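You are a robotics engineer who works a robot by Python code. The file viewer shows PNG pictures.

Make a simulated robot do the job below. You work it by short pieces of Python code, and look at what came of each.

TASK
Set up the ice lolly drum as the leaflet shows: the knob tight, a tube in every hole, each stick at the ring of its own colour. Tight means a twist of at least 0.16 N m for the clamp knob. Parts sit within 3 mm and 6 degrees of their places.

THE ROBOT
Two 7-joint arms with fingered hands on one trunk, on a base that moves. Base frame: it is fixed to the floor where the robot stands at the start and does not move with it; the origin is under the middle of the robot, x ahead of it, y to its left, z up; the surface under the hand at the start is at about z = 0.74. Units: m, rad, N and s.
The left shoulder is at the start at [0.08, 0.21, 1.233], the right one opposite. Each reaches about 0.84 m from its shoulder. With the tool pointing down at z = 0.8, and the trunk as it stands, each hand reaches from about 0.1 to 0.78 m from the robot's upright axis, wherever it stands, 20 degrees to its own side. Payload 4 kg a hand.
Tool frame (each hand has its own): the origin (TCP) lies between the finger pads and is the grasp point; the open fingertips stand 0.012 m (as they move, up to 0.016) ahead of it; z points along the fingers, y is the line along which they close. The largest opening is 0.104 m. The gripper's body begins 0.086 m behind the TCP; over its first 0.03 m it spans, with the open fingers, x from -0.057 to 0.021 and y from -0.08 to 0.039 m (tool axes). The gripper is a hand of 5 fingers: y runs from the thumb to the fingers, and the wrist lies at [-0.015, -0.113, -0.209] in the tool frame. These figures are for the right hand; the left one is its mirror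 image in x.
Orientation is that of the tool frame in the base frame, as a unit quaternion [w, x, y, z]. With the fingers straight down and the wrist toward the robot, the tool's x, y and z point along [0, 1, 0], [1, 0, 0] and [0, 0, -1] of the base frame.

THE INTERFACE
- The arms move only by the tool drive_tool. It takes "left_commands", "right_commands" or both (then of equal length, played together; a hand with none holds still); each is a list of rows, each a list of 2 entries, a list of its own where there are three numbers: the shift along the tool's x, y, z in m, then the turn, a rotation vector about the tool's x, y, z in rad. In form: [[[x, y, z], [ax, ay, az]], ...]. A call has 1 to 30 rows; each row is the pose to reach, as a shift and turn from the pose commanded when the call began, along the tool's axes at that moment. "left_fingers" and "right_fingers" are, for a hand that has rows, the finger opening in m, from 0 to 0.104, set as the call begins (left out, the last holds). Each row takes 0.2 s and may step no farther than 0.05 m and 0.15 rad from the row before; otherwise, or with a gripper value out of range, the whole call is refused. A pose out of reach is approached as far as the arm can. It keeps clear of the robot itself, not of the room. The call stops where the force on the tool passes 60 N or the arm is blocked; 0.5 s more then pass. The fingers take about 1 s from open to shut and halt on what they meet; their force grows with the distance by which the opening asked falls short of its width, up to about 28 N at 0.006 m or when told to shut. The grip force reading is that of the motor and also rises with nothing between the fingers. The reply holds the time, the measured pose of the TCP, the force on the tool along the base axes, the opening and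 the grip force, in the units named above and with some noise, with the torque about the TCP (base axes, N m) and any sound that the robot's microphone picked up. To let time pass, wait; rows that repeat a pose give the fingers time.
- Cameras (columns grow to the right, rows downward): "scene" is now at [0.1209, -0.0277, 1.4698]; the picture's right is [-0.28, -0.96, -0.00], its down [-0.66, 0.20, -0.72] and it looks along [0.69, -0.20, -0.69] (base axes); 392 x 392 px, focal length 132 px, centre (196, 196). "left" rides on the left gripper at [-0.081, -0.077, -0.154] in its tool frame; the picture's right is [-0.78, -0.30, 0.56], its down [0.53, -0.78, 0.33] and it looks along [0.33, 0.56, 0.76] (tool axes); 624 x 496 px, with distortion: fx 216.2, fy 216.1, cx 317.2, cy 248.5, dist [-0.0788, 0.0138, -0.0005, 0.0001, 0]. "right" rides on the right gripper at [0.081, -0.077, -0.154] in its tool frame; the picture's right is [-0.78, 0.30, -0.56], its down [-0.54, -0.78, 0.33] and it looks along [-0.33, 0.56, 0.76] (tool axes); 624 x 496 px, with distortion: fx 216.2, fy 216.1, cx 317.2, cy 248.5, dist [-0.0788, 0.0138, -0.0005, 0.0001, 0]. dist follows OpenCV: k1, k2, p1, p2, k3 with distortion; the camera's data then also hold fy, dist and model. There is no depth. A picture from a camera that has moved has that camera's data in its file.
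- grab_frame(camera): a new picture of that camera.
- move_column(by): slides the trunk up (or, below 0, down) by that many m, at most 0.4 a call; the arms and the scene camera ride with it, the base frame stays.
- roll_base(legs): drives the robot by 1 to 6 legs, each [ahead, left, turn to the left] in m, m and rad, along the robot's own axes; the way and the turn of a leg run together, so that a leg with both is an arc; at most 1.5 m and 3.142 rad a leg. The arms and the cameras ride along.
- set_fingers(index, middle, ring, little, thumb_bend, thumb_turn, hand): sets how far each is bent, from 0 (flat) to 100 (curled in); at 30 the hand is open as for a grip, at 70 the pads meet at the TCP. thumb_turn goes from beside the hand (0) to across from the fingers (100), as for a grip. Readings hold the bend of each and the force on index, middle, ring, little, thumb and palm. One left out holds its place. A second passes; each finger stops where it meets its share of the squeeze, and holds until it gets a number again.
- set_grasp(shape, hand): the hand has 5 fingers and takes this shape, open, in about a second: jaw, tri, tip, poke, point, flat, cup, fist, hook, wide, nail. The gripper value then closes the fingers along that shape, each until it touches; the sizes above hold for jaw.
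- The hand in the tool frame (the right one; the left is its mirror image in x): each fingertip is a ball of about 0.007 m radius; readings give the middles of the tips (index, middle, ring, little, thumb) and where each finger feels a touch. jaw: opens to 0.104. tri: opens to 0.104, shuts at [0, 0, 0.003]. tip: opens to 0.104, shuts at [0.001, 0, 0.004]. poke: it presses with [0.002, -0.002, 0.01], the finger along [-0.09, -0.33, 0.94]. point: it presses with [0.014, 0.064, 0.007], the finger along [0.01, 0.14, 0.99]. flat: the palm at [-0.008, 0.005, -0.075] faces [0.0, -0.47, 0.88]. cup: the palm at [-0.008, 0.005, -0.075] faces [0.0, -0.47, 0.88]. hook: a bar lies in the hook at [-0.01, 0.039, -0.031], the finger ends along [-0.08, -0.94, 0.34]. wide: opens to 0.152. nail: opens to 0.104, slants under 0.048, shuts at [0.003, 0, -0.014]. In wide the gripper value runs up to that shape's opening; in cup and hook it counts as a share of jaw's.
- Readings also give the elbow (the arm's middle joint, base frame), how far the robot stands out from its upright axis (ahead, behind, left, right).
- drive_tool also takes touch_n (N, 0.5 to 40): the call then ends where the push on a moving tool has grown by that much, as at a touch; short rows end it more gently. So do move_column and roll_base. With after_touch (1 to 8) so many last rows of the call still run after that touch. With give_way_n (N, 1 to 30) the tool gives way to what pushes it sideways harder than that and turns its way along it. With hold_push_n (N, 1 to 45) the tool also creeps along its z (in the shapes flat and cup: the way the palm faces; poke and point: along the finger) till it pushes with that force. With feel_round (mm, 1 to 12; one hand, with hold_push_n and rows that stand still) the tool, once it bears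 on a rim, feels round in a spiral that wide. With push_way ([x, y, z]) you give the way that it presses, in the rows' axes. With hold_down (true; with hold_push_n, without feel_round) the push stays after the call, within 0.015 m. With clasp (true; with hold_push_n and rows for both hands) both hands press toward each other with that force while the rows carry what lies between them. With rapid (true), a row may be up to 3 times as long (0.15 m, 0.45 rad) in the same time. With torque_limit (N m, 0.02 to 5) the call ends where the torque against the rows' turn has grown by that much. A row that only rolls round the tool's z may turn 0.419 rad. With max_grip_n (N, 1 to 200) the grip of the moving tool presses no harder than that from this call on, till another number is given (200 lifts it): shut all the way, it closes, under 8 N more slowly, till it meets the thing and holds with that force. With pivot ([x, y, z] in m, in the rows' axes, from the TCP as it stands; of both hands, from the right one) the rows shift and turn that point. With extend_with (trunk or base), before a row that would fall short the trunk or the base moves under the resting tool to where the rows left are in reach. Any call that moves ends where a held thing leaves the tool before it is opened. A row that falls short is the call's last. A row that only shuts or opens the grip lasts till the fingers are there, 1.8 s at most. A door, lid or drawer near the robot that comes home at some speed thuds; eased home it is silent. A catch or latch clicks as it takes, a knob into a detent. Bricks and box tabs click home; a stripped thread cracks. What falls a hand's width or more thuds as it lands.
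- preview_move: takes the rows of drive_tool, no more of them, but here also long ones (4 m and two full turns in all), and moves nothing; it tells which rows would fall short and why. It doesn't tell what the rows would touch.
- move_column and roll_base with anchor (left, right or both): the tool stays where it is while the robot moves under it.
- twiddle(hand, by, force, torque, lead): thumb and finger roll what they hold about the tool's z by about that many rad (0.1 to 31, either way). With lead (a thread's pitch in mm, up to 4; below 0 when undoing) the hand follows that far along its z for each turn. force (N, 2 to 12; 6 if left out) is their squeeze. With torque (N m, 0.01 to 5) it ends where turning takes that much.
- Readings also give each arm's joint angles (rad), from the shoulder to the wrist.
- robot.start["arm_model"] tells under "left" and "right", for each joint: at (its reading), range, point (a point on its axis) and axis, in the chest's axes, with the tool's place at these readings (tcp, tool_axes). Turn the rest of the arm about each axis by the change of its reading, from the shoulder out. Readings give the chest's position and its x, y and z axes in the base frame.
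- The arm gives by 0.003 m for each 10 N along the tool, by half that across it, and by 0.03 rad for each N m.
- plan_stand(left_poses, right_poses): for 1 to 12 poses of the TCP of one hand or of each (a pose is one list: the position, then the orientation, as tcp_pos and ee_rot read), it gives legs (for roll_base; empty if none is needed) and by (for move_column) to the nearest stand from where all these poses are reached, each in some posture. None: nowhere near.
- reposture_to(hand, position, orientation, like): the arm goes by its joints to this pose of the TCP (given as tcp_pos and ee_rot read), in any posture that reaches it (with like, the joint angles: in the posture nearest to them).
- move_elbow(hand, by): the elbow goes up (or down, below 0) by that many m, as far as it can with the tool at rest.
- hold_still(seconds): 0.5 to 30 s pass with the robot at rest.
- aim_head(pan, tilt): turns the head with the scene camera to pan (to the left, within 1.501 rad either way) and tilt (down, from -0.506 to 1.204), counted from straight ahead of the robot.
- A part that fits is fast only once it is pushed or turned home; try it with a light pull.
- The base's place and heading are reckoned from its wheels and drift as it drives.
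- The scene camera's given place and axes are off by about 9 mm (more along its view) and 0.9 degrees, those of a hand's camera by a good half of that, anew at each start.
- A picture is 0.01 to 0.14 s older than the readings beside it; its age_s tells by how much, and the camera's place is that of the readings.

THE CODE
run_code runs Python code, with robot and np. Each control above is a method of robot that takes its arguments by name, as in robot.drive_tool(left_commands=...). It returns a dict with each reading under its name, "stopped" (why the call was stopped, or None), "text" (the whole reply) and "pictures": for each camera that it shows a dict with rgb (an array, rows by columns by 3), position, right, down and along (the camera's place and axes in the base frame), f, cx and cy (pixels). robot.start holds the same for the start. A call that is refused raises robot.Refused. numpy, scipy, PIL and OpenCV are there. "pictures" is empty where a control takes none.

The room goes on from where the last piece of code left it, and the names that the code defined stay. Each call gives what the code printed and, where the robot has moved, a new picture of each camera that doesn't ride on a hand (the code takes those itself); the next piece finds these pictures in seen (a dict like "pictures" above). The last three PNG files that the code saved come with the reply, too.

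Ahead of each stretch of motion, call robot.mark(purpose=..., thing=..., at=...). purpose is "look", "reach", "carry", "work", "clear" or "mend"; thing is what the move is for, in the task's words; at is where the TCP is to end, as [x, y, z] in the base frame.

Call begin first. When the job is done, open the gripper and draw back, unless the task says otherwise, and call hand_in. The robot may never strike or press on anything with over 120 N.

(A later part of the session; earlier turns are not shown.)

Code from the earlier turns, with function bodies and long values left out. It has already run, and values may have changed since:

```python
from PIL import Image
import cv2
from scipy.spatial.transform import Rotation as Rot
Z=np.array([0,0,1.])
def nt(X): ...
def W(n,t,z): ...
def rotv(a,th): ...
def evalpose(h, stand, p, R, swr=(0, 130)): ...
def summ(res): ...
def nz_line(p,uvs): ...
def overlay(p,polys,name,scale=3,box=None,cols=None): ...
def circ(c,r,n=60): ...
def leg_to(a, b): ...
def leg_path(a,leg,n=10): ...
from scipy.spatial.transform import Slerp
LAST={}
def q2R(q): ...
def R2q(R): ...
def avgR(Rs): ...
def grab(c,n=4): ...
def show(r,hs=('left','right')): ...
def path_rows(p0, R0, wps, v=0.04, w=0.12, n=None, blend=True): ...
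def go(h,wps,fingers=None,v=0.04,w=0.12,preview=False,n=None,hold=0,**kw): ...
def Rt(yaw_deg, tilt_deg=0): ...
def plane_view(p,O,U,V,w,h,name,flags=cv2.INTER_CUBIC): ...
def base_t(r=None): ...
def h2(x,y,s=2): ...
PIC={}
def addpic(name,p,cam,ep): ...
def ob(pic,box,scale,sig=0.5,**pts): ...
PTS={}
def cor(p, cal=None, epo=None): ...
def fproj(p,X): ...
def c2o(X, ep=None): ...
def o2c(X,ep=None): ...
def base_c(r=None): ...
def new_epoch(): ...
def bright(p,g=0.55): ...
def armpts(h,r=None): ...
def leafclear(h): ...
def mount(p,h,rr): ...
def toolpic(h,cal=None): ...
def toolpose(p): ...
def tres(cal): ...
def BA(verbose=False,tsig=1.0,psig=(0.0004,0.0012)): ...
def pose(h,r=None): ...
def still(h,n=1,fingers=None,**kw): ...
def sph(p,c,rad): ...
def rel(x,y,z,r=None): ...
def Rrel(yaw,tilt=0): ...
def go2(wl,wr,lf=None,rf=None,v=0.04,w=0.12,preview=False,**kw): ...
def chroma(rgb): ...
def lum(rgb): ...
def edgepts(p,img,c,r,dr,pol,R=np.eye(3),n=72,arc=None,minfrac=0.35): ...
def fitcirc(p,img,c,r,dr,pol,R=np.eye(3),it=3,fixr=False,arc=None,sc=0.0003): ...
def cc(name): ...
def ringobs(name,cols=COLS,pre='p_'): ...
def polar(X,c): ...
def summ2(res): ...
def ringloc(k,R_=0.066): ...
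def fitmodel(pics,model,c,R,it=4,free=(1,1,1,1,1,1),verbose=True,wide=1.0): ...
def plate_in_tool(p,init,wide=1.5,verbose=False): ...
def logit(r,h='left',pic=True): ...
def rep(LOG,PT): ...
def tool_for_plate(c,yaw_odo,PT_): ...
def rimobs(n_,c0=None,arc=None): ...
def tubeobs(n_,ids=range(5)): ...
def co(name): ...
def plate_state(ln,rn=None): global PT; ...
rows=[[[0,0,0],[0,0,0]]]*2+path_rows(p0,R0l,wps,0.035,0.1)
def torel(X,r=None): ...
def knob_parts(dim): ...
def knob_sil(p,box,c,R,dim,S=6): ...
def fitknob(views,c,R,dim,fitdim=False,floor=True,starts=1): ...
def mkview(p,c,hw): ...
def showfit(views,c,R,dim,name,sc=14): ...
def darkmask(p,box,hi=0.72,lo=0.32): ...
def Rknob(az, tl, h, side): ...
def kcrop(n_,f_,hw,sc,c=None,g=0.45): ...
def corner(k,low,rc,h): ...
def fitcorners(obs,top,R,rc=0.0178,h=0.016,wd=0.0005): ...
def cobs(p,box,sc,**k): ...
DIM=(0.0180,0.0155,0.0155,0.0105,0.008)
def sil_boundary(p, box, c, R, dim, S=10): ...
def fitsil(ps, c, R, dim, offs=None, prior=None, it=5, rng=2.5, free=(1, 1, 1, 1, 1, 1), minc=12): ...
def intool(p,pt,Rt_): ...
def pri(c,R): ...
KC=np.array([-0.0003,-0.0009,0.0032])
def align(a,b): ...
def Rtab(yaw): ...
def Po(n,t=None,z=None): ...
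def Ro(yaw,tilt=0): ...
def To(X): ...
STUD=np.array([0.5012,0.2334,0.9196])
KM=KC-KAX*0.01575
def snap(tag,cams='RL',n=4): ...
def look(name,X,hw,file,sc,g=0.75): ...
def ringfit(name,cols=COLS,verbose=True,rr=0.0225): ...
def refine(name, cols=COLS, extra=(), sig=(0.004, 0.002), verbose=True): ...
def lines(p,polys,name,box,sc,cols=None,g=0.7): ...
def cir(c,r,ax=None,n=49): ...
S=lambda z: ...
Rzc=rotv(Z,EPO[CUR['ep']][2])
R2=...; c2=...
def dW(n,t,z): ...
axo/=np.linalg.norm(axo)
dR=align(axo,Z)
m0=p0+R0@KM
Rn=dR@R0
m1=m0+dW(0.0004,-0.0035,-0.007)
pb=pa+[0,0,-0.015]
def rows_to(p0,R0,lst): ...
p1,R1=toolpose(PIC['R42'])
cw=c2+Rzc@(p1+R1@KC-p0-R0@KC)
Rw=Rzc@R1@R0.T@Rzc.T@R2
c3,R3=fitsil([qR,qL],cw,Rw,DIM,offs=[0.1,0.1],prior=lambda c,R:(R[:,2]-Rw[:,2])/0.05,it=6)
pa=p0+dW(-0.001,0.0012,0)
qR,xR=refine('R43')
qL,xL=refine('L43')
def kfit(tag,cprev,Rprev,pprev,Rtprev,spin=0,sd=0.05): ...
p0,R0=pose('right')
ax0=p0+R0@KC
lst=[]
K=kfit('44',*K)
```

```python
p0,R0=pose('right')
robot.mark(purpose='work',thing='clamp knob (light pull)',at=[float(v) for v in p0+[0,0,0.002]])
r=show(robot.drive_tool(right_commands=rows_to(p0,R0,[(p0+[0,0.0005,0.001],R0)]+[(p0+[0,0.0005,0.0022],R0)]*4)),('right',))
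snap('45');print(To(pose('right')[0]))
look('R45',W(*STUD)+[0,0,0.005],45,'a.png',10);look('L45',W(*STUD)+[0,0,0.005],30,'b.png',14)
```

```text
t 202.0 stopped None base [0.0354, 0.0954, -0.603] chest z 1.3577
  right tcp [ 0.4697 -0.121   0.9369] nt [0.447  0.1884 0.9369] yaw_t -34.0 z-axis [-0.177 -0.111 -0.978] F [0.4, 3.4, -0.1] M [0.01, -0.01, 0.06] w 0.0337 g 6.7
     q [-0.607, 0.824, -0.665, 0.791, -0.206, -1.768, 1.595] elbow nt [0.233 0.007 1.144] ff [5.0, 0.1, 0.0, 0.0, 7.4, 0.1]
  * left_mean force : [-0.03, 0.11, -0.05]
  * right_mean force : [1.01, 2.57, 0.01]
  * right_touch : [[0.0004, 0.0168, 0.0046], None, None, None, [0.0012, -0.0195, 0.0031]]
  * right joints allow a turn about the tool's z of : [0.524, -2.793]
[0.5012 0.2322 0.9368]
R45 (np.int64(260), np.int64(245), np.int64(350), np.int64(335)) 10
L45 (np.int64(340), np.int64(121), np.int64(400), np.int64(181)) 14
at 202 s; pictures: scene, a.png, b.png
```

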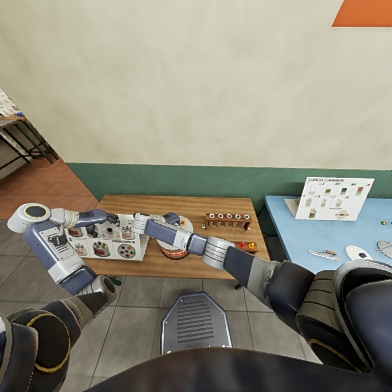

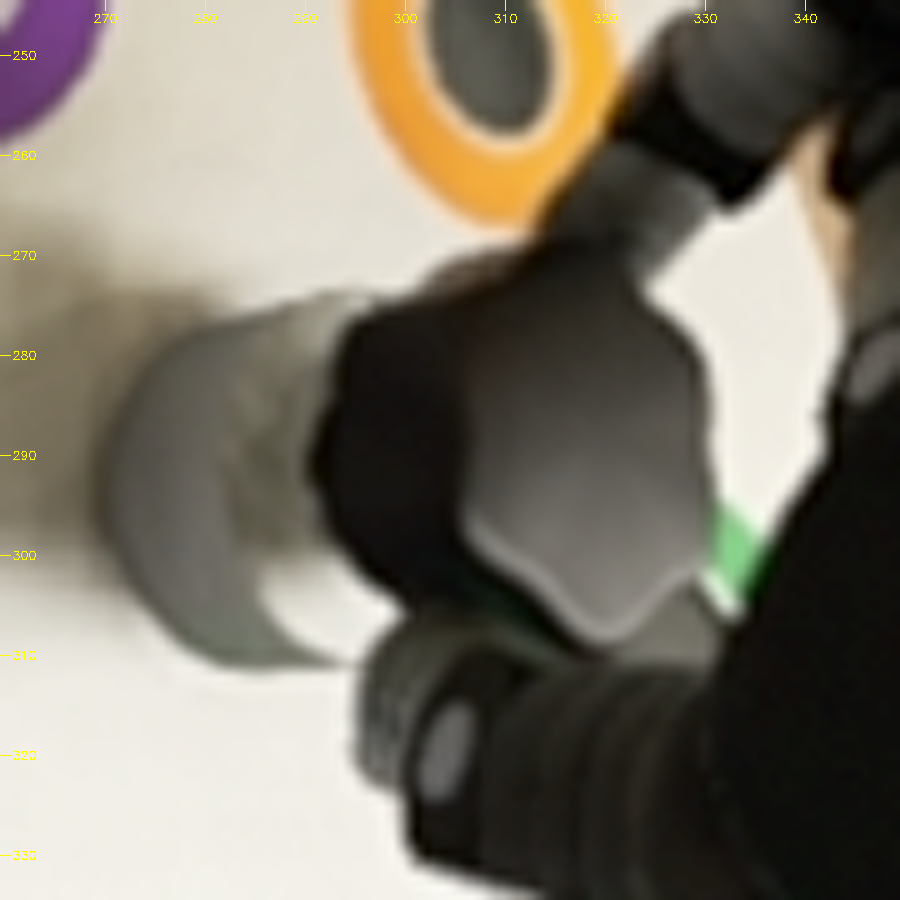

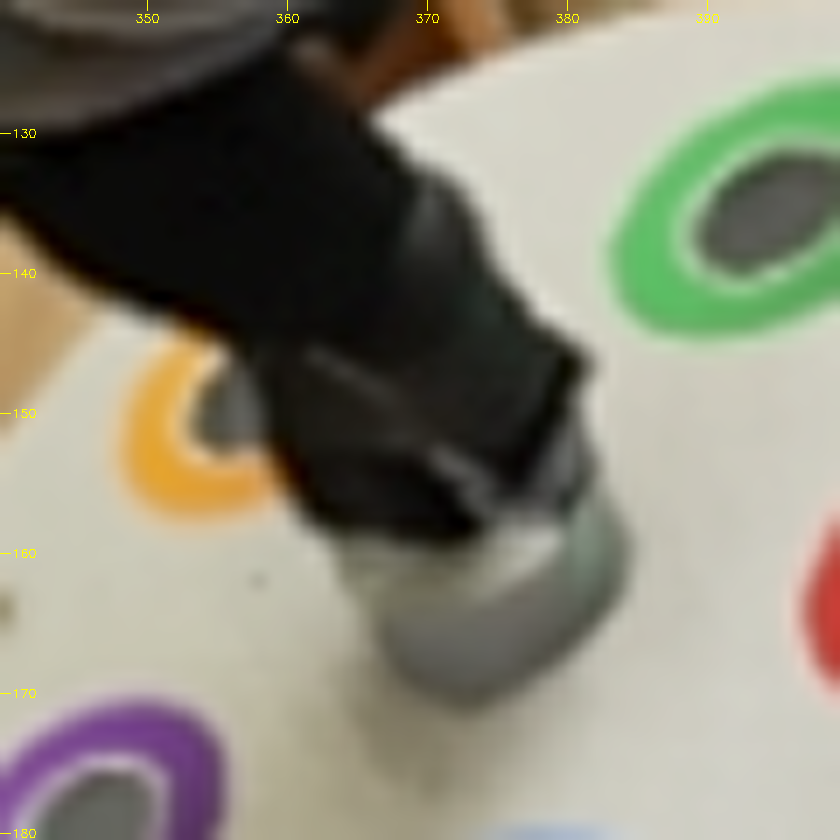

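```python
p0,R0=pose('right')
Rn=Ro(45);Pn=Po(0.5006,0.2321,0.9365)
lst=[(p0+[0,0.0003,0],R0)]*2+[(p0+(Pn-p0)*s,Slerp([0,1],Rot.from_matrix([R0,Rn]))(s).as_matrix()) for s in np.r_[0.04,np.linspace(0.12,0.96,10),1]]
robot.mark(purpose='reach',thing='clamp knob',at=[float(v) for v in Pn])
r=show(robot.drive_tool(right_commands=rows_to(p0,R0,lst),right_fingers=0.05),('right',))
snap('46');print(To(pose('right')[0]))
K=kfit('46',K[0],K[1],*toolpose(PIC['R46']))
look('R46',W(*STUD)+[0,0,0.005],45,'b.png',10);look('L46',W(*STUD)+[0,0,0.005],30,'c.png',14)
```

```text
t 206.6 stopped None base [0.0353, 0.0954, -0.603] chest z 1.3585
  right tcp [ 0.4697 -0.1206  0.937 ] nt [0.4467 0.1887 0.937 ] yaw_t 40.7 z-axis [ 0.004 -0.001 -1.   ] F [0.4, 0.8, -0.2] M [-0.01, -0.02, -0.04] w 0.05 g 0.1
     q [0.049, 0.469, -0.878, 1.414, 0.241, -1.075, 0.187] elbow nt [ 0.184 -0.126  1.084] ff [0.1, 0.0, 0.0, 0.0, 0.0, 0.0]
  * right joints allow a turn about the tool's z of : [2.269, -1.92]
[0.4998 0.2326 0.9368]
n [65, 66] med px 0.15 shift [[-0.0, 0.0], [-0.0, -0.0]] grow [0.75 0.27]
knob [0.5013 0.2337 0.9316] [ 0.052 -0.013  0.999] mouth [0.5005 0.2339 0.9159] spin -42.2 tcp [0.4998 0.2326 0.9368] fix [1.3 0.2 0.3]
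R46 (np.int64(264), np.int64(244), np.int64(354), np.int64(334)) 10
L46 (np.int64(340), np.int64(121), np.int64(400), np.int64(181)) 14
at 207 s; pictures: scene, a.png, b.png, c.png
```

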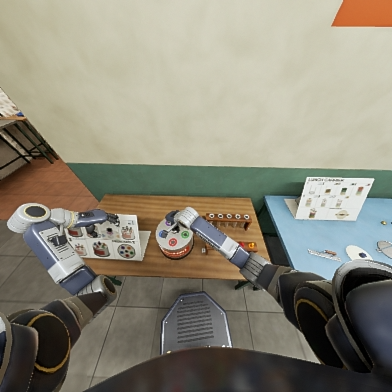

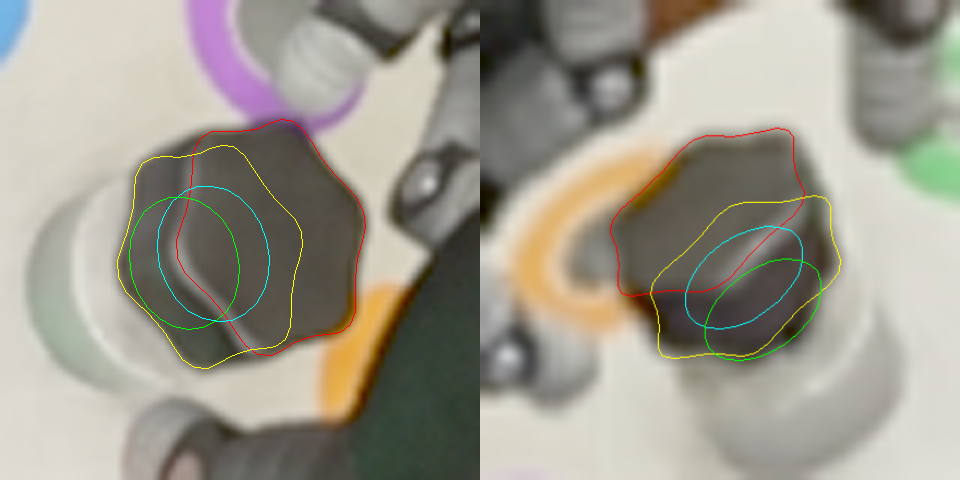

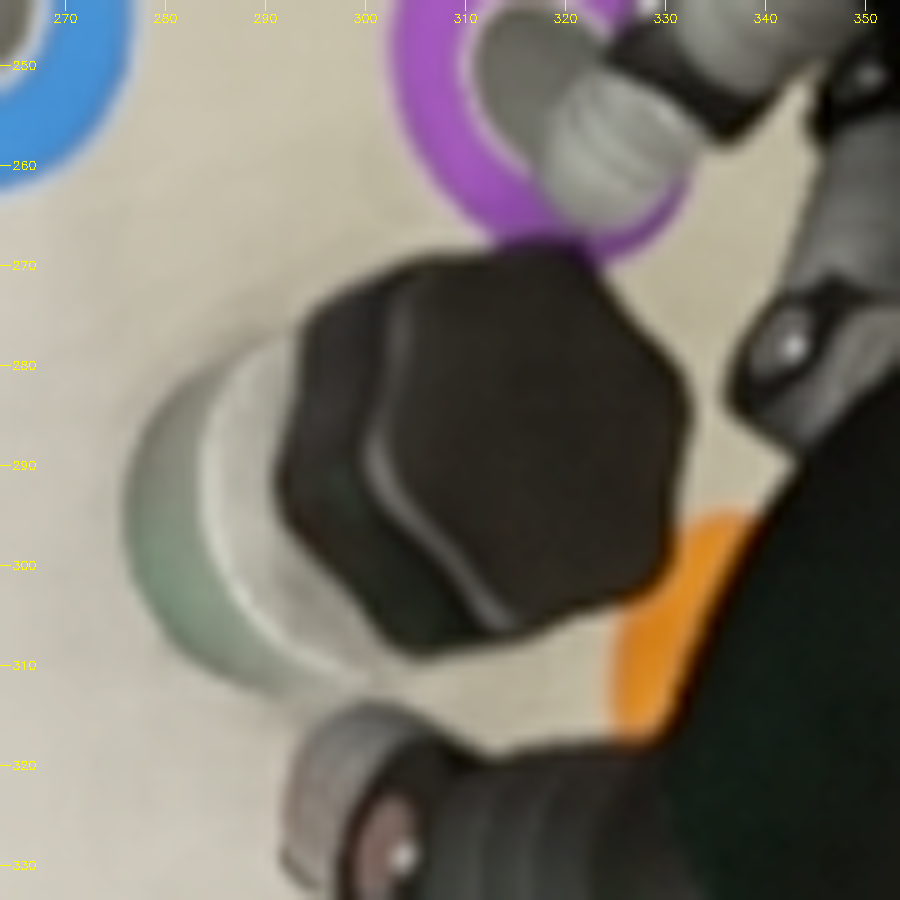

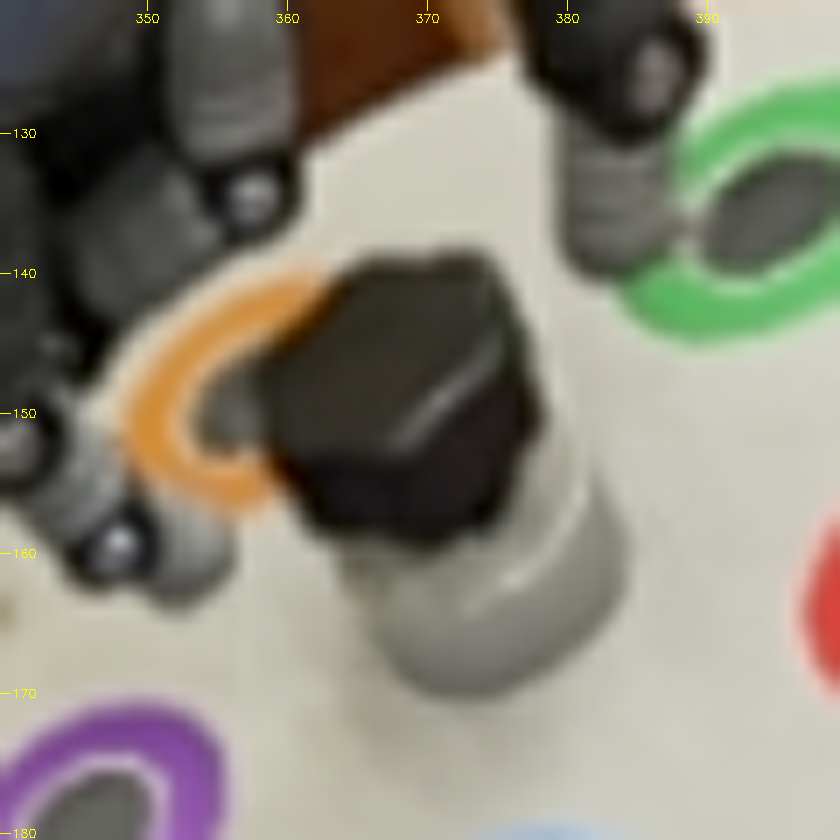

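```python
p0,R0=pose('right')
robot.mark(purpose='work',thing='clamp knob',at=[float(v) for v in p0+[0,0,-0.004]])
r=show(robot.twiddle(hand='right',by=14.0,force=8.0,torque=0.22,lead=1.5),('right',))
print(r['text'][:300])
snap('47');print(To(pose('right')[0]))
look('R47',W(*STUD)+[0,0,0.005],45,'b.png',10);look('L47',W(*STUD)+[0,0,0.005],30,'c.png',14)
```

```text
t 253.1 stopped None base [0.0353, 0.0954, -0.603] chest z 1.3585
  right tcp [ 0.4702 -0.1194  0.9336] nt [0.4464 0.19   0.9336] yaw_t 40.8 z-axis [-0.     0.003 -1.   ] F [-0.3, -0.2, 0.8] M [0.01, 0.02, 0.0] w 0.033 g 0.0
     q [0.047, 0.468, -0.876, 1.403, 0.246, -1.066, 0.185] elbow nt [ 0.184 -0.128  1.088] ff [0.0, 0.0, 0.0, 0.0, 0.0, 0.0]
  * left_mean force : [-0.12, -0.08, -0.05]
  * right_mean force : [0.33, 0.3, 0.27]
  * fingers rolled : 14.032
  * strokes : 22
t: 253.1
left_tcp_pos: [0.5875, 0.133, 1.0498]
left_ee_rot: [0.001, 0.999, 0.033, -0.002]
left_contact_force: [-0.3, 0.3, 0.0]
left_mean force: [-0.12, -0.08, -0.05]
left_moment: [-0.04, 0.04, 0.02]
left_gripper_width: 0.0599
left_gripper_force: 0.0
left_shape: tri
left_bend: [47.0, 47.0, 95.0, 96.0
[0.5001 0.2337 0.9327]
R47 (np.int64(267), np.int64(245), np.int64(357), np.int64(335)) 10
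L47 (np.int64(340), np.int64(121), np.int64(400), np.int64(181)) 14
at 253 s; pictures: scene, b.png, c.png
```

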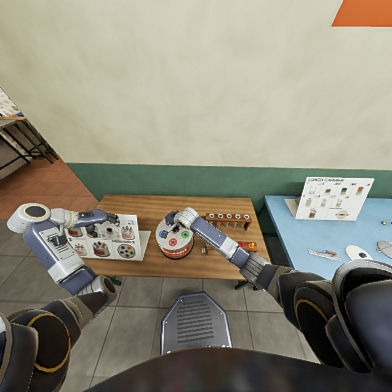

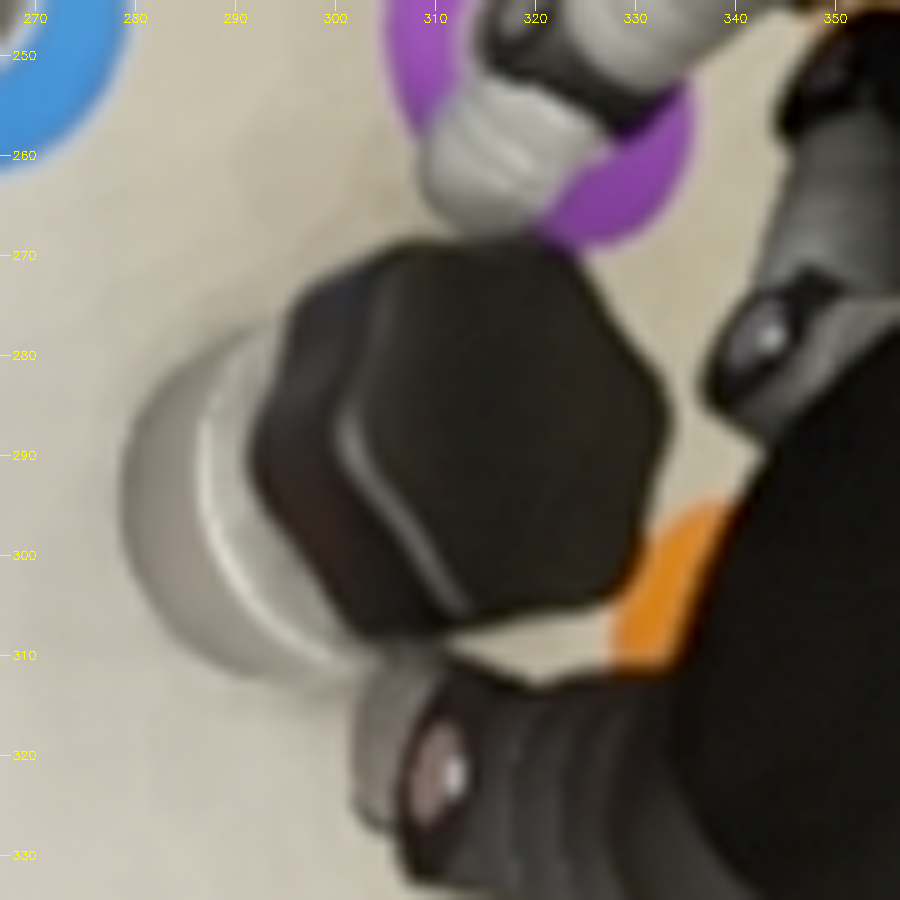

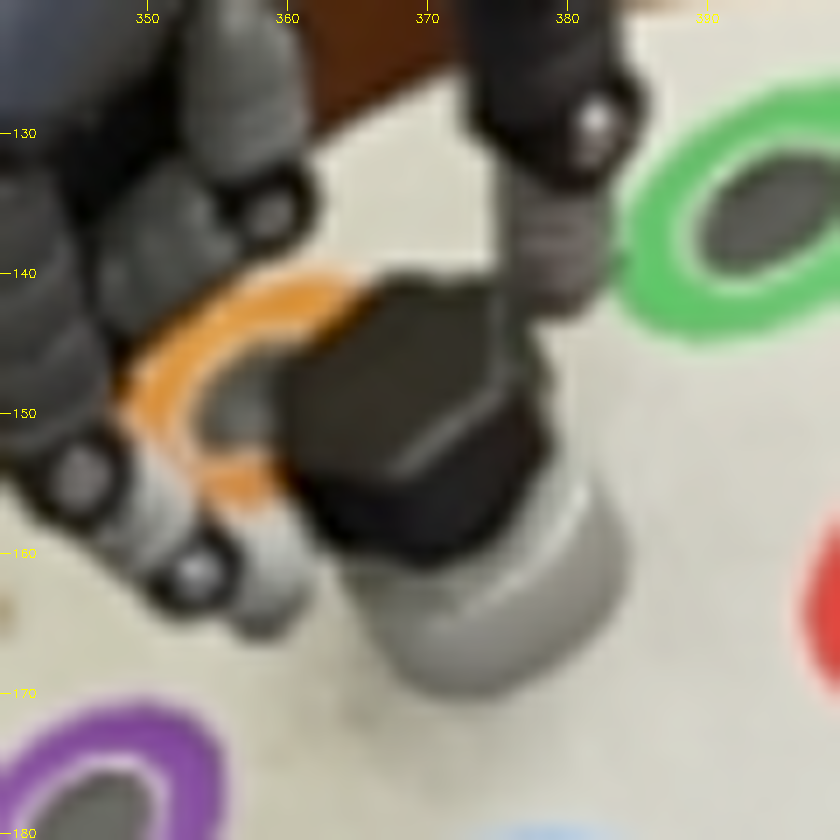

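```python
K46=K
K=kfit('47',K[0]+[0,0,-0.003],K[1],*toolpose(PIC['R47']))
print(r['right_fingertips'],r['text'][-400:])
```

```text
n [61, 61] med px 0.1 shift [[0.0, -0.0], [0.0, 0.0]] grow [0.63 0.25]
knob [0.501  0.2339 0.928 ] [ 0.043 -0.002  0.999] mouth [0.5003 0.2339 0.9123] spin -48.9 tcp [0.5001 0.2337 0.9327] fix [ 0.3 -0.4  0.7]
[[0.0101, 0.0251, 0.0044], [-0.008, -0.0031, -0.051], [-0.0245, -0.0059, -0.0587], [-0.0367, -0.0065, -0.0659], [-0.0092, -0.0265, 0.0033]]  1.403, 0.246, -1.066, 0.185]
right_elbow: [0.0685, -0.2135, 1.0885]
trunk travel left (down, up): [-0.733, 0.107]
robot x, y, heading: [0.0353, 0.0954, -0.603]
stands out: [0.538, 0.27, 0.505, 0.299]
chest position: [0.0355, 0.0918, 1.3585]
chest axes: [[0.8251, -0.5649, -0.0024], [0.5649, 0.8252, -0.0009], [0.0025, -0.0006, 1.0]]
head pan, tilt: [-0.101, 0.852]
fingers rolled: 14.032
strokes: 22
at 253 s; pictures: a.png
```

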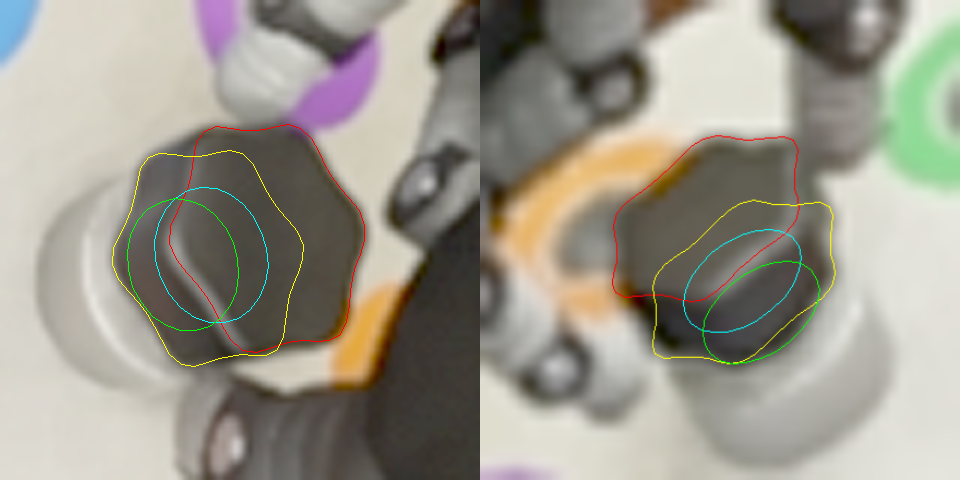

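```python
p0,R0=pose('right')
robot.mark(purpose='work',thing='clamp knob',at=[float(v) for v in p0+[0,0,-0.002]])
r=show(robot.twiddle(hand='right',by=14.0,force=8.0,torque=0.22,lead=1.5),('right',))
snap('48');print(To(pose('right')[0]),r['right_fingertips'])
K47=K
K=kfit('48',K[0]+[0,0,-0.0015],K[1],*toolpose(PIC['R48']))
look('R48',W(*STUD)+[0,0,0.005],45,'b.png',10);look('L48',W(*STUD)+[0,0,0.005],30,'c.png',14)
ringfit('L48')
```

```text
t 286.2 stopped the twist at the wrist rose to the torque asked for base [0.0354, 0.0954, -0.603] chest z 1.3585
  right tcp [ 0.471  -0.1182  0.9317] nt [0.4463 0.1914 0.9317] yaw_t 3.3 z-axis [ 0.002 -0.008 -1.   ] F [-0.6, -0.6, 0.2] M [0.02, -0.02, 0.0] w 0.0421 g 0.0
     q [-0.237, 0.489, -0.771, 1.337, -0.215, -1.332, 1.018] elbow nt [ 0.186 -0.091  1.085] ff [0.1, 0.1, 0.0, 0.0, 0.0, 0.0]
  * left_mean force : [0.06, 0.21, -0.04]
  * right_mean force : [-0.01, -0.65, 0.37]
  * fingers rolled : 4.992
  * strokes : 9
[0.5    0.2345 0.9316] [[-0.0002, 0.028, 0.0043], [-0.009, -0.0042, -0.0485], [-0.0248, -0.0053, -0.0568], [-0.0366, -0.0064, -0.063], [0.0004, -0.029, 0.0026]]
n [60, 67] med px 0.14 shift [[0.0, 0.0], [-0.0, 0.0]] grow [0.56 0.2 ]
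knob [0.5009 0.234  0.9273] [ 0.024 -0.037  0.999] mouth [0.5005 0.2346 0.9116] spin -47.1 tcp [0.5    0.2345 0.9316] fix [ 0.6  0.4 -0.1]
R48 (np.int64(268), np.int64(244), np.int64(358), np.int64(334)) 10
L48 (np.int64(340), np.int64(121), np.int64(400), np.int64(181)) 14
L48 orange [ 1.  -1.8] 20.52 25
L48 green [0.1 0.3] 22.44 50
L48 red [0.2 0.4] 22.13 72
L48 blue [0.2 0.5] 22.43 72
L48 purple [0.4 0.6] 22.12 72
at 286 s; pictures: scene, a.png, b.png, c.png
```

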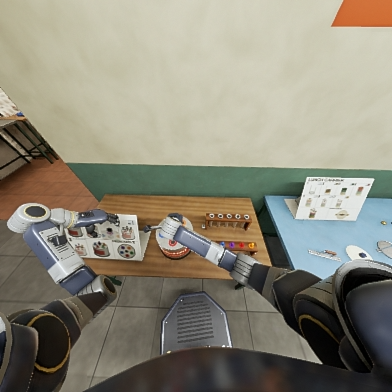

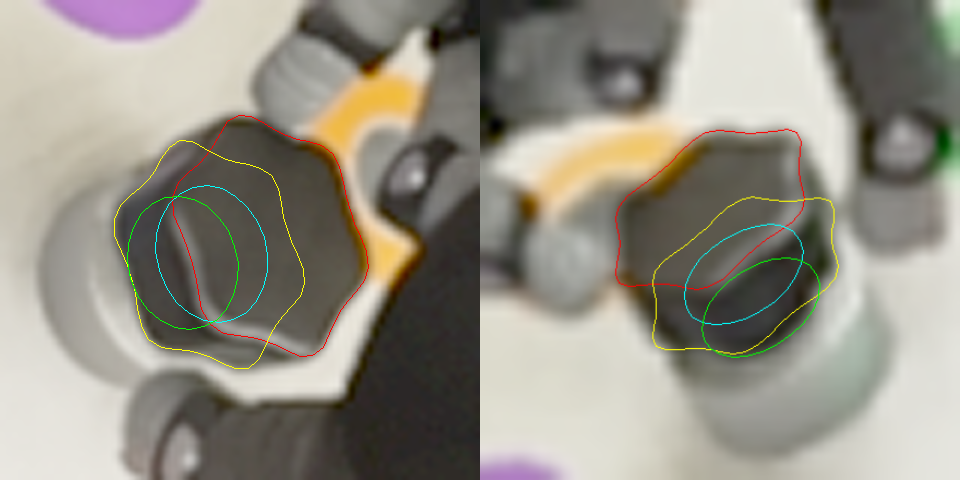

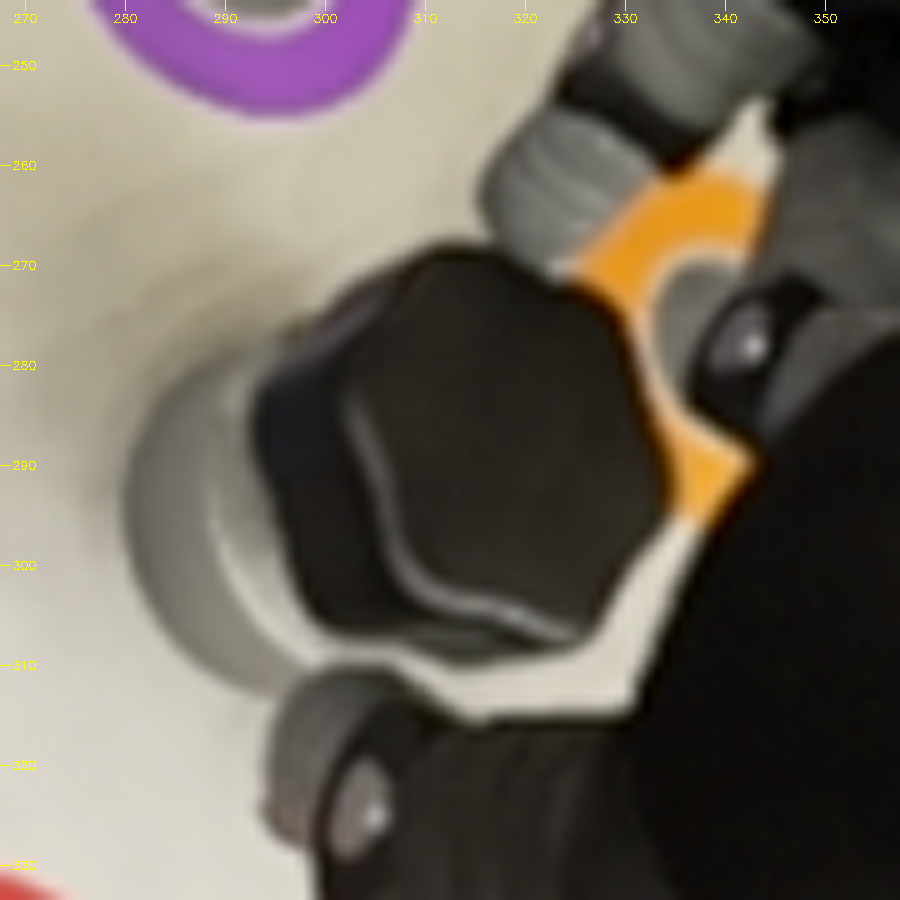

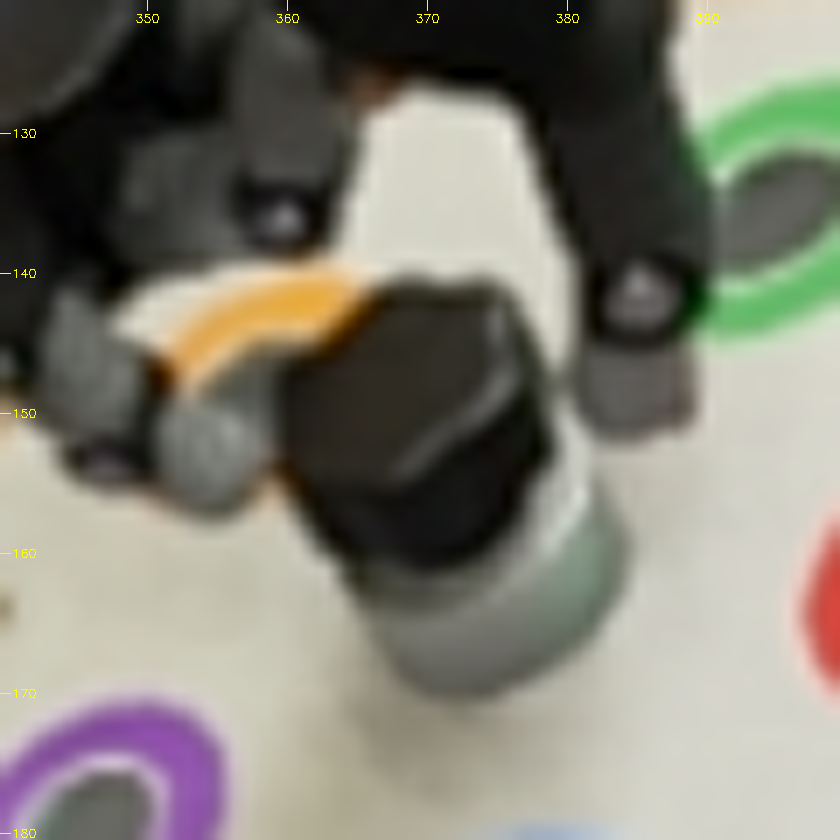

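```python
def meanFM(h='right',n=16):
    rs=[robot.grab_frame(camera='scene') for i in range(n)]
    F=np.array([r[h+'_contact_force'] for r in rs]);M=np.array([r[h+'_moment'] for r in rs])
    print('F',F.mean(0).round(2),'M',M.mean(0).round(3),'sd',M.std(0).round(3),'t',rs[0]['t'],rs[-1]['t']);return F.mean(0),M.mean(0)
F0,M0=meanFM()
p0,R0=pose('right')
robot.mark(purpose='work',thing='clamp knob (check of tightness)',at=[float(v) for v in p0])
rows=[[[0,0,0],[0,0,0]]]*5+[[[0,0,0],[0,0,0.025*(i+1)]] for i in range(10)]
r=show(robot.drive_tool(right_commands=rows,right_fingers=0.0,max_grip_n=22,torque_limit=0.2),('right',))
meanFM();print(r['right_fingertips'])
snap('49');K48=K;K=kfit('49',K[0],K[1],*toolpose(PIC['R49']))
```

```text
Traceback (most recent call last):
  File "code114", line 6, in <module>
    F0,M0=meanFM()
          ~~~~~~^^
  File "code114", line 4, in meanFM
    F=np.array([r[h+'_contact_force'] for r in rs]);M=np.array([r[h+'_moment'] for r in rs])
                ~^^^^^^^^^^^^^^^^^^^^
KeyError: 'right_contact_force'
at 286 s; pictures: none, as the robot has not moved
```

```python
r=robot.grab_frame(camera='scene');print(r.keys());print(r['text'])
print(PIC['R48']['rs'][0])
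```

```text
dict_keys(['stopped', 'text', 'taken', 'pictures'])
taken
{'stopped': None, 'taken': ''}
at 286 s; pictures: none, as the robot has not moved
```

```python
p0,R0=pose('right')
robot.mark(purpose='work',thing='clamp knob (check of tightness)',at=[float(v) for v in p0])
rows=[[[0,0,0],[0,0,0]]]*6+[[[0,0,0],[0,0,0.025*(i+1)]] for i in range(10)]
r=show(robot.drive_tool(right_commands=rows,right_fingers=0.0,max_grip_n=22,torque_limit=0.2),('right',))
Ms=[r['right_moment']]
for i in range(3): r=robot.hold_still(seconds=0.5);Ms.append(r['right_moment'])
LAST['r']=r;print(Ms,np.mean(Ms,0),r['right_fingertips'],r['right_finger forces'],r['right_gripper_force'])
snap('49');K48=K;K=kfit('49',K[0],K[1],*toolpose(PIC['R49']))
```

```text
t 290.1 stopped stopped in row 16 (right hand): the torque grew by the amount asked; the commanded pose is now the measured one base [0.0354, 0.0954, -0.603] chest z 1.358
  right tcp [ 0.471  -0.118   0.9318] nt [0.4462 0.1916 0.9318] yaw_t -8.1 z-axis [ 0.003 -0.001 -1.   ] F [0.5, -2.9, -0.5] M [0.0, 0.0, 0.32] w 0.0271 g 22.3
     q [-0.33, 0.532, -0.731, 1.271, -0.264, -1.445, 1.229] elbow nt [ 0.196 -0.072  1.09 ] ff [21.6, 0.0, 0.1, 0.0, 20.0, 0.0]
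  * right_touch : [[0.0, 0.0181, 0.0034], None, None, None, [0.0012, -0.018, 0.0029]]
  * right joints allow a turn about the tool's z of : [1.396, -2.793]
  * stopped in row 16 (right hand) : the torque grew by the amount asked; the commanded pose is now the measured one
[[0.0, 0.0, 0.32], [-0.02, 0.01, 0.36], [-0.03, 0.02, 0.31], [-0.04, 0.0, 0.18]] [-0.0225  0.0075  0.2925] [[0.0025, 0.022, 0.004], [-0.0094, -0.0029, -0.0589], [-0.0251, -0.0039, -0.0658], [-0.0368, -0.0066, -0.0708], [0.0013, -0.0225, 0.003]] [20.8, 0.0, 0.0, 0.1, 19.4, 0.1] 21.8
n [48, 52] med px 0.135 shift [[0.0, 0.0], [0.0, 0.0]] grow [0.33 0.13]
knob [0.5007 0.2346 0.9281] [ 0.012 -0.042  0.999] mouth [0.5005 0.2352 0.9123] spin -56.3 tcp [0.5002 0.2333 0.931 ] fix [0.3 0.6 0.6]
at 292 s; pictures: scene, a.png
```

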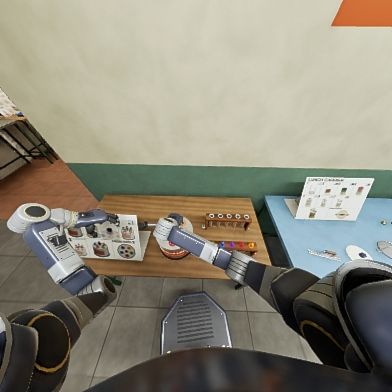

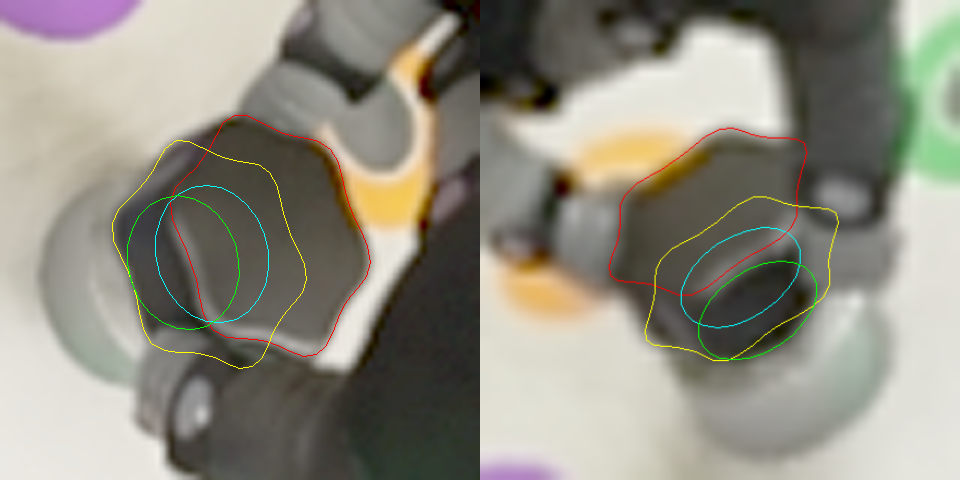

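```python
print(r['text'])
r=show(robot.hold_still(seconds=0.5),('right',))
```

```text
t: 291.7
left_tcp_pos: [0.5872, 0.1326, 1.05]
left_ee_rot: [0.001, 0.999, 0.033, -0.002]
left_contact_force: [0.0, 0.1, 0.6]
left_mean force: [0.13, 0.09, -0.35]
left_moment: [0.02, 0.0, 0.02]
left_gripper_width: 0.0599
left_gripper_force: 0.0
left_shape: tri
left_bend: [47.0, 47.0, 95.0, 96.0, 47.0, 100.0]
left_finger forces: [0.0, 0.0, 0.1, 0.1, 0.0, 0.1]
left_fingertips: [[-0.0093, 0.0369, 0.0048], [0.0081, 0.0374, 0.0039], [0.0253, -0.0068, -0.0556], [0.0359, -0.0083, -0.0618], [0.0, -0.0385, 0.0025]]
left_joint angles: [0.651, 0.518, 0.031, 1.599, 0.714, -2.011, -1.232]
left_elbow: [0.3501, 0.2268, 1.0864]
right_tcp_pos: [0.4709, -0.1188, 0.9321]
right_ee_rot: [0.002, 0.927, 0.376, 0.001]
right_contact_force: [-1.5, -3.0, 0.3]
right_mean force: [-1.74, -3.31, 0.15]
right_moment: [-0.04, 0.0, 0.18]
right_gripper_width: 0.0283
right_gripper_force: 21.8
right_shape: tip
right_bend: [58.0, 100.0, 100.0, 100.0, 58.0, 100.0]
right_finger forces: [20.8, 0.0, 0.0, 0.1, 19.4, 0.1]
right_fingertips: [[0.0025, 0.022, 0.004], [-0.0094, -0.0029, -0.0589], [-0.0251, -0.0039, -0.0658], [-0.0368, -0.0066, -0.0708], [0.0013, -0.0225, 0.003]]
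right_touch: [[0.0019, 0.018, 0.0035], -, -, -, [0.0005, -0.018, 0.003]]
right_joint angles: [-0.33, 0.531, -0.731, 1.271, -0.265, -1.449, 1.232]
right_elbow: [0.1125, -0.1764, 1.0903]
trunk travel left (down, up): [-0.733, 0.107]
robot x, y, heading: [0.0353, 0.0954, -0.603]
stands out: [0.529, 0.27, 0.504, 0.291]
chest position: [0.0349, 0.0919, 1.358]
chest axes: [[0.8251, -0.565, -0.0024], [0.565, 0.8251, -0.0005], [0.0022, -0.001, 1.0]]
head pan, tilt: [-0.101, 0.852]
t 292.2 stopped None base [0.0353, 0.0954, -0.603] chest z 1.358
  right tcp [ 0.4709 -0.1188  0.9321] nt [0.4466 0.1909 0.9321] yaw_t -8.5 z-axis [ 0.003 -0.003 -1.   ] F [-2.0, -3.2, 1.0] M [-0.03, -0.01, 0.18] w 0.0283 g 22.1
     q [-0.33, 0.532, -0.731, 1.269, -0.265, -1.45, 1.232] elbow nt [ 0.196 -0.072  1.09 ] ff [20.5, 0.0, 0.0, 0.0, 19.3, 0.0]
  * left_mean force : [0.08, 0.58, -0.1]
  * right_mean force : [-1.9, -3.53, 0.17]
  * right_touch : [[0.002, 0.0176, 0.0048], None, None, None, [0.001, -0.0178, 0.003]]
at 292 s; pictures: scene
```

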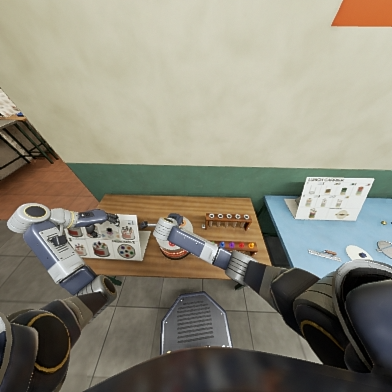

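```python
ringfit('L49');
for n in PIC:
    p=cc(n);X=np.array([PTS['tube0'],PTS['tube0']-[0,0,0.11],PTS['tube4']]);d=(X-p['position'])@p['along']
    if (d>0.05).all() and PIC[n]['ep'] not in(4,6,7):
        uv=fproj(p,X)
        if (uv[:2]>0).all() and (uv[:2]<p['rgb'].shape[1::-1]).all(): print(n,nt(p['position']).round(2),uv.round().astype(int).tolist(),'len px',np.linalg.norm(uv[0]-uv[1]).round())
for k in PTS:
    if k[:4] in('tube','rack','srac') or k in['sg','sb','sp','sr','so']:print(k,nt(PTS[k]))
```

```text
L49 orange [0.4 0.3] 22.31 34
L49 green [0.  0.5] 22.45 62
L49 red [0.2 0.6] 22.06 72
L49 blue [0.1 0.6] 22.37 72
L49 purple [0.4 0.6] 22.05 72
S0 [0.11 0.05 1.47] [[233, 217], [229, 228], [276, 229]] len px 12.0
S1 [0.06 0.11 1.47] [[351, 299], [330, 304], [453, 406]] len px 22.0
R0 [ 0.56 -0.15  1.13] [[176, 180], [173, 220], [251, 359]] len px 41.0
R1 [0.34 0.11 1.2 ] [[325, 356], [293, 367], [392, 466]] len px 34.0
R2 [0.31 1.01 1.2 ] [[452, 320], [429, 328], [473, 329]] len px 25.0
R3 [0.68 1.12 1.2 ] [[452, 308], [430, 316], [463, 301]] len px 24.0
S3 [0.56 1.34 1.47] [[313, 157], [305, 168], [322, 148]] len px 14.0
R4 [0.82 0.92 0.97] [[580, 354], [530, 353], [584, 339]] len px 51.0
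R5 [0.83 0.91 0.91] [[622, 360], [559, 358], [617, 343]] len px 64.0
R6 [0.83 0.91 0.91] [[620, 360], [557, 357], [615, 342]] len px 63.0
R7 [0.7  1.12 1.21] [[459, 306], [436, 314], [470, 299]] len px 24.0
R8 [0.43 0.82 1.21] [[302, 136], [287, 157], [322, 129]] len px 27.0
L8 [0.56 0.9  1.19] [[322, 166], [337, 185], [316, 152]] len px 24.0
S8 [0.47 1.07 1.47] [[193, 148], [193, 159], [196, 136]] len px 11.0
L9 [0.68 0.66 0.97] [[242, 36], [276, 80], [229, 30]] len px 55.0
L10 [0.68 0.66 0.92] [[224, 11], [263, 61], [215, 11]] len px 63.0
L11 [0.68 0.66 0.92] [[224, 11], [263, 61], [216, 11]] len px 63.0
R12 [0.43 0.82 1.21] [[302, 136], [287, 157], [322, 129]] len px 27.0
L12 [0.68 0.66 0.92] [[225, 13], [263, 63], [216, 13]] len px 63.0
S12 [0.47 1.07 1.47] [[193, 148], [193, 159], [196, 136]] len px 11.0
L13 [0.68 0.66 0.92] [[224, 13], [263, 62], [216, 12]] len px 63.0
L14 [0.68 0.66 0.92] [[224, 13], [263, 62], [216, 12]] len px 63.0
L15 [0.65 0.67 0.92] [[215, 25], [253, 71], [209, 22]] len px 60.0
L16 [0.65 0.67 0.92] [[216, 27], [254, 73], [210, 23]] len px 60.0
L17 [0.65 0.67 0.93] [[219, 32], [257, 77], [212, 27]] len px 58.0
L21 [0.41 0.12 1.23] [[564, 166], [550, 204], [3853, -781]] len px 41.0
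R21 [ 0.33 -0.02  1.34] [[206, 251], [195, 271], [285, 297]] len px 23.0
S21 [0.09 0.08 1.6 ] [[196, 207], [196, 216], [228, 204]] len px 9.0
R22 [ 0.33 -0.02  1.34] [[206, 251], [195, 271], [285, 297]] len px 23.0
R23 [ 0.33 -0.02  1.34] [[206, 251], [195, 271], [285, 297]] len px 23.0
L24 [0.35 0.2  1.24] [[461, 146], [463, 180], [596, 54]] len px 35.0
R24 [ 0.33 -0.02  1.34] [[206, 251], [195, 271], [285, 297]] len px 23.0
S40 [0.15 0.1  1.59] [[211, 215], [209, 224], [245, 216]] len px 9.0
R40 [0.4  0.04 1.24] [[250, 253], [226, 264], [309, 341]] len px 26.0
L40 [0.4  0.25 1.24] [[547, 135], [531, 178], [1001, -96]] len px 46.0
L41 [0.3  0.49 1.21] [[360, 98], [375, 130], [383, 40]] len px 35.0
L42 [0.3  0.49 1.21] [[360, 98], [375, 130], [383, 40]] len px 35.0
L43 [0.3  0.49 1.21] [[360, 98], [375, 130], [383, 40]] len px 35.0
R44 [0.48 0.37 1.07] [[367, 231], [325, 246], [410, 248]] len px 45.0
L44 [0.3  0.49 1.21] [[360, 98], [375, 130], [383, 40]] len px 35.0
R45 [0.48 0.37 1.07] [[367, 232], [325, 246], [410, 248]] len px 45.0
L45 [0.3  0.49 1.21] [[360, 98], [375, 130], [383, 40]] len px 35.0
R46 [0.39 0.24 1.09] [[412, 425], [355, 407], [483, 616]] len px 59.0
L46 [0.3  0.49 1.21] [[360, 98], [375, 130], [383, 40]] len px 35.0
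R47 [0.39 0.24 1.09] [[415, 427], [358, 409], [490, 625]] len px 60.0
L47 [0.3  0.49 1.21] [[360, 98], [375, 130], [383, 40]] len px 35.0
R48 [0.41 0.31 1.09] [[420, 314], [372, 320], [480, 371]] len px 49.0
L48 [0.3  0.49 1.21] [[360, 98], [375, 130], [383, 40]] len px 35.0
R49 [0.43 0.32 1.09] [[415, 284], [369, 295], [473, 325]] len px 47.0
L49 [0.3  0.49 1.21] [[360, 98], [375, 130], [383, 40]] len px 35.0
rackA [0.5925 0.0473 0.8611]
rackB [-0.6018  3.0942 10.2241]
rackC [ 0.6402 -0.2413  0.8672]
srack [0.4741 0.0489 0.8324]
tube0 [0.618  0.0118 0.877 ]
tube1 [ 0.6173 -0.0431  0.8772]
tube2 [ 0.6167 -0.0982  0.8771]
tube3 [ 0.6159 -0.153   0.8771]
tube4 [ 0.6152 -0.208   0.8775]
rackD [0.6443 0.0471 0.863 ]
sb [ 0.4481 -0.0409  0.8638]
sg [0.4479 0.0145 0.8672]
so [ 0.4453 -0.2054  0.8636]
sp [ 0.4449 -0.0946  0.8703]
sr [ 0.4449 -0.1486  0.8698]
srackB [0.4234 0.0498 0.834 ]
at 292 s; pictures: none, as the robot has not moved
```

```python
def side(name,c,wd,z0,z1,sc=5000,g=0.6,grid=True):
    # view on an upright plane through c that faces the camera
    p=cc(name);c=np.array(c);d=c-p['position'];d[2]=0;d/=np.linalg.norm(d);u=np.cross(d,Z)
    O=np.r_[c[:2],z1]-u*wd/2;im=plane_view(bright(p,g),O,u*wd,np.array([0,0,z0-z1]),int(wd*sc),int((z1-z0)*sc),None).copy()
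    if grid:
        for z in np.arange(np.ceil(z0*100),z1*100)/100:
            Y=int((z1-z)*sc);cv2.line(im,(0,Y),(8,Y),(255,255,0),1);cv2.putText(im,'%.2f'%z,(10,Y+4),0,0.4,(255,255,0),1)
        for x in np.arange(-3,4)*0.01: X=int((wd/2+x)*sc);cv2.line(im,(X,0),(X,8 if x else 16),(255,255,0),1)
        cv2.putText(im,name,(im.shape[1]-45,30),0,0.5,(0,255,255),1)
    return im
def cat(ims,f): Image.fromarray(np.concatenate(ims,1)).save(f)
cat([side(n,PTS['tube0'],0.06,0.735,0.895) for n in['R46','R49','R45','L40']],'a.png')
cat([side(n,PTS['tube0'],0.06,0.735,0.895) for n in['L9','L16','R1','L21']],'b.png')
Image.fromarray(bright(PIC['R49'],0.7)['rgb']).resize((1248,992),Image.BICUBIC).save('c.png')
```

```text
at 292 s; pictures: a.png, b.png, c.png
```

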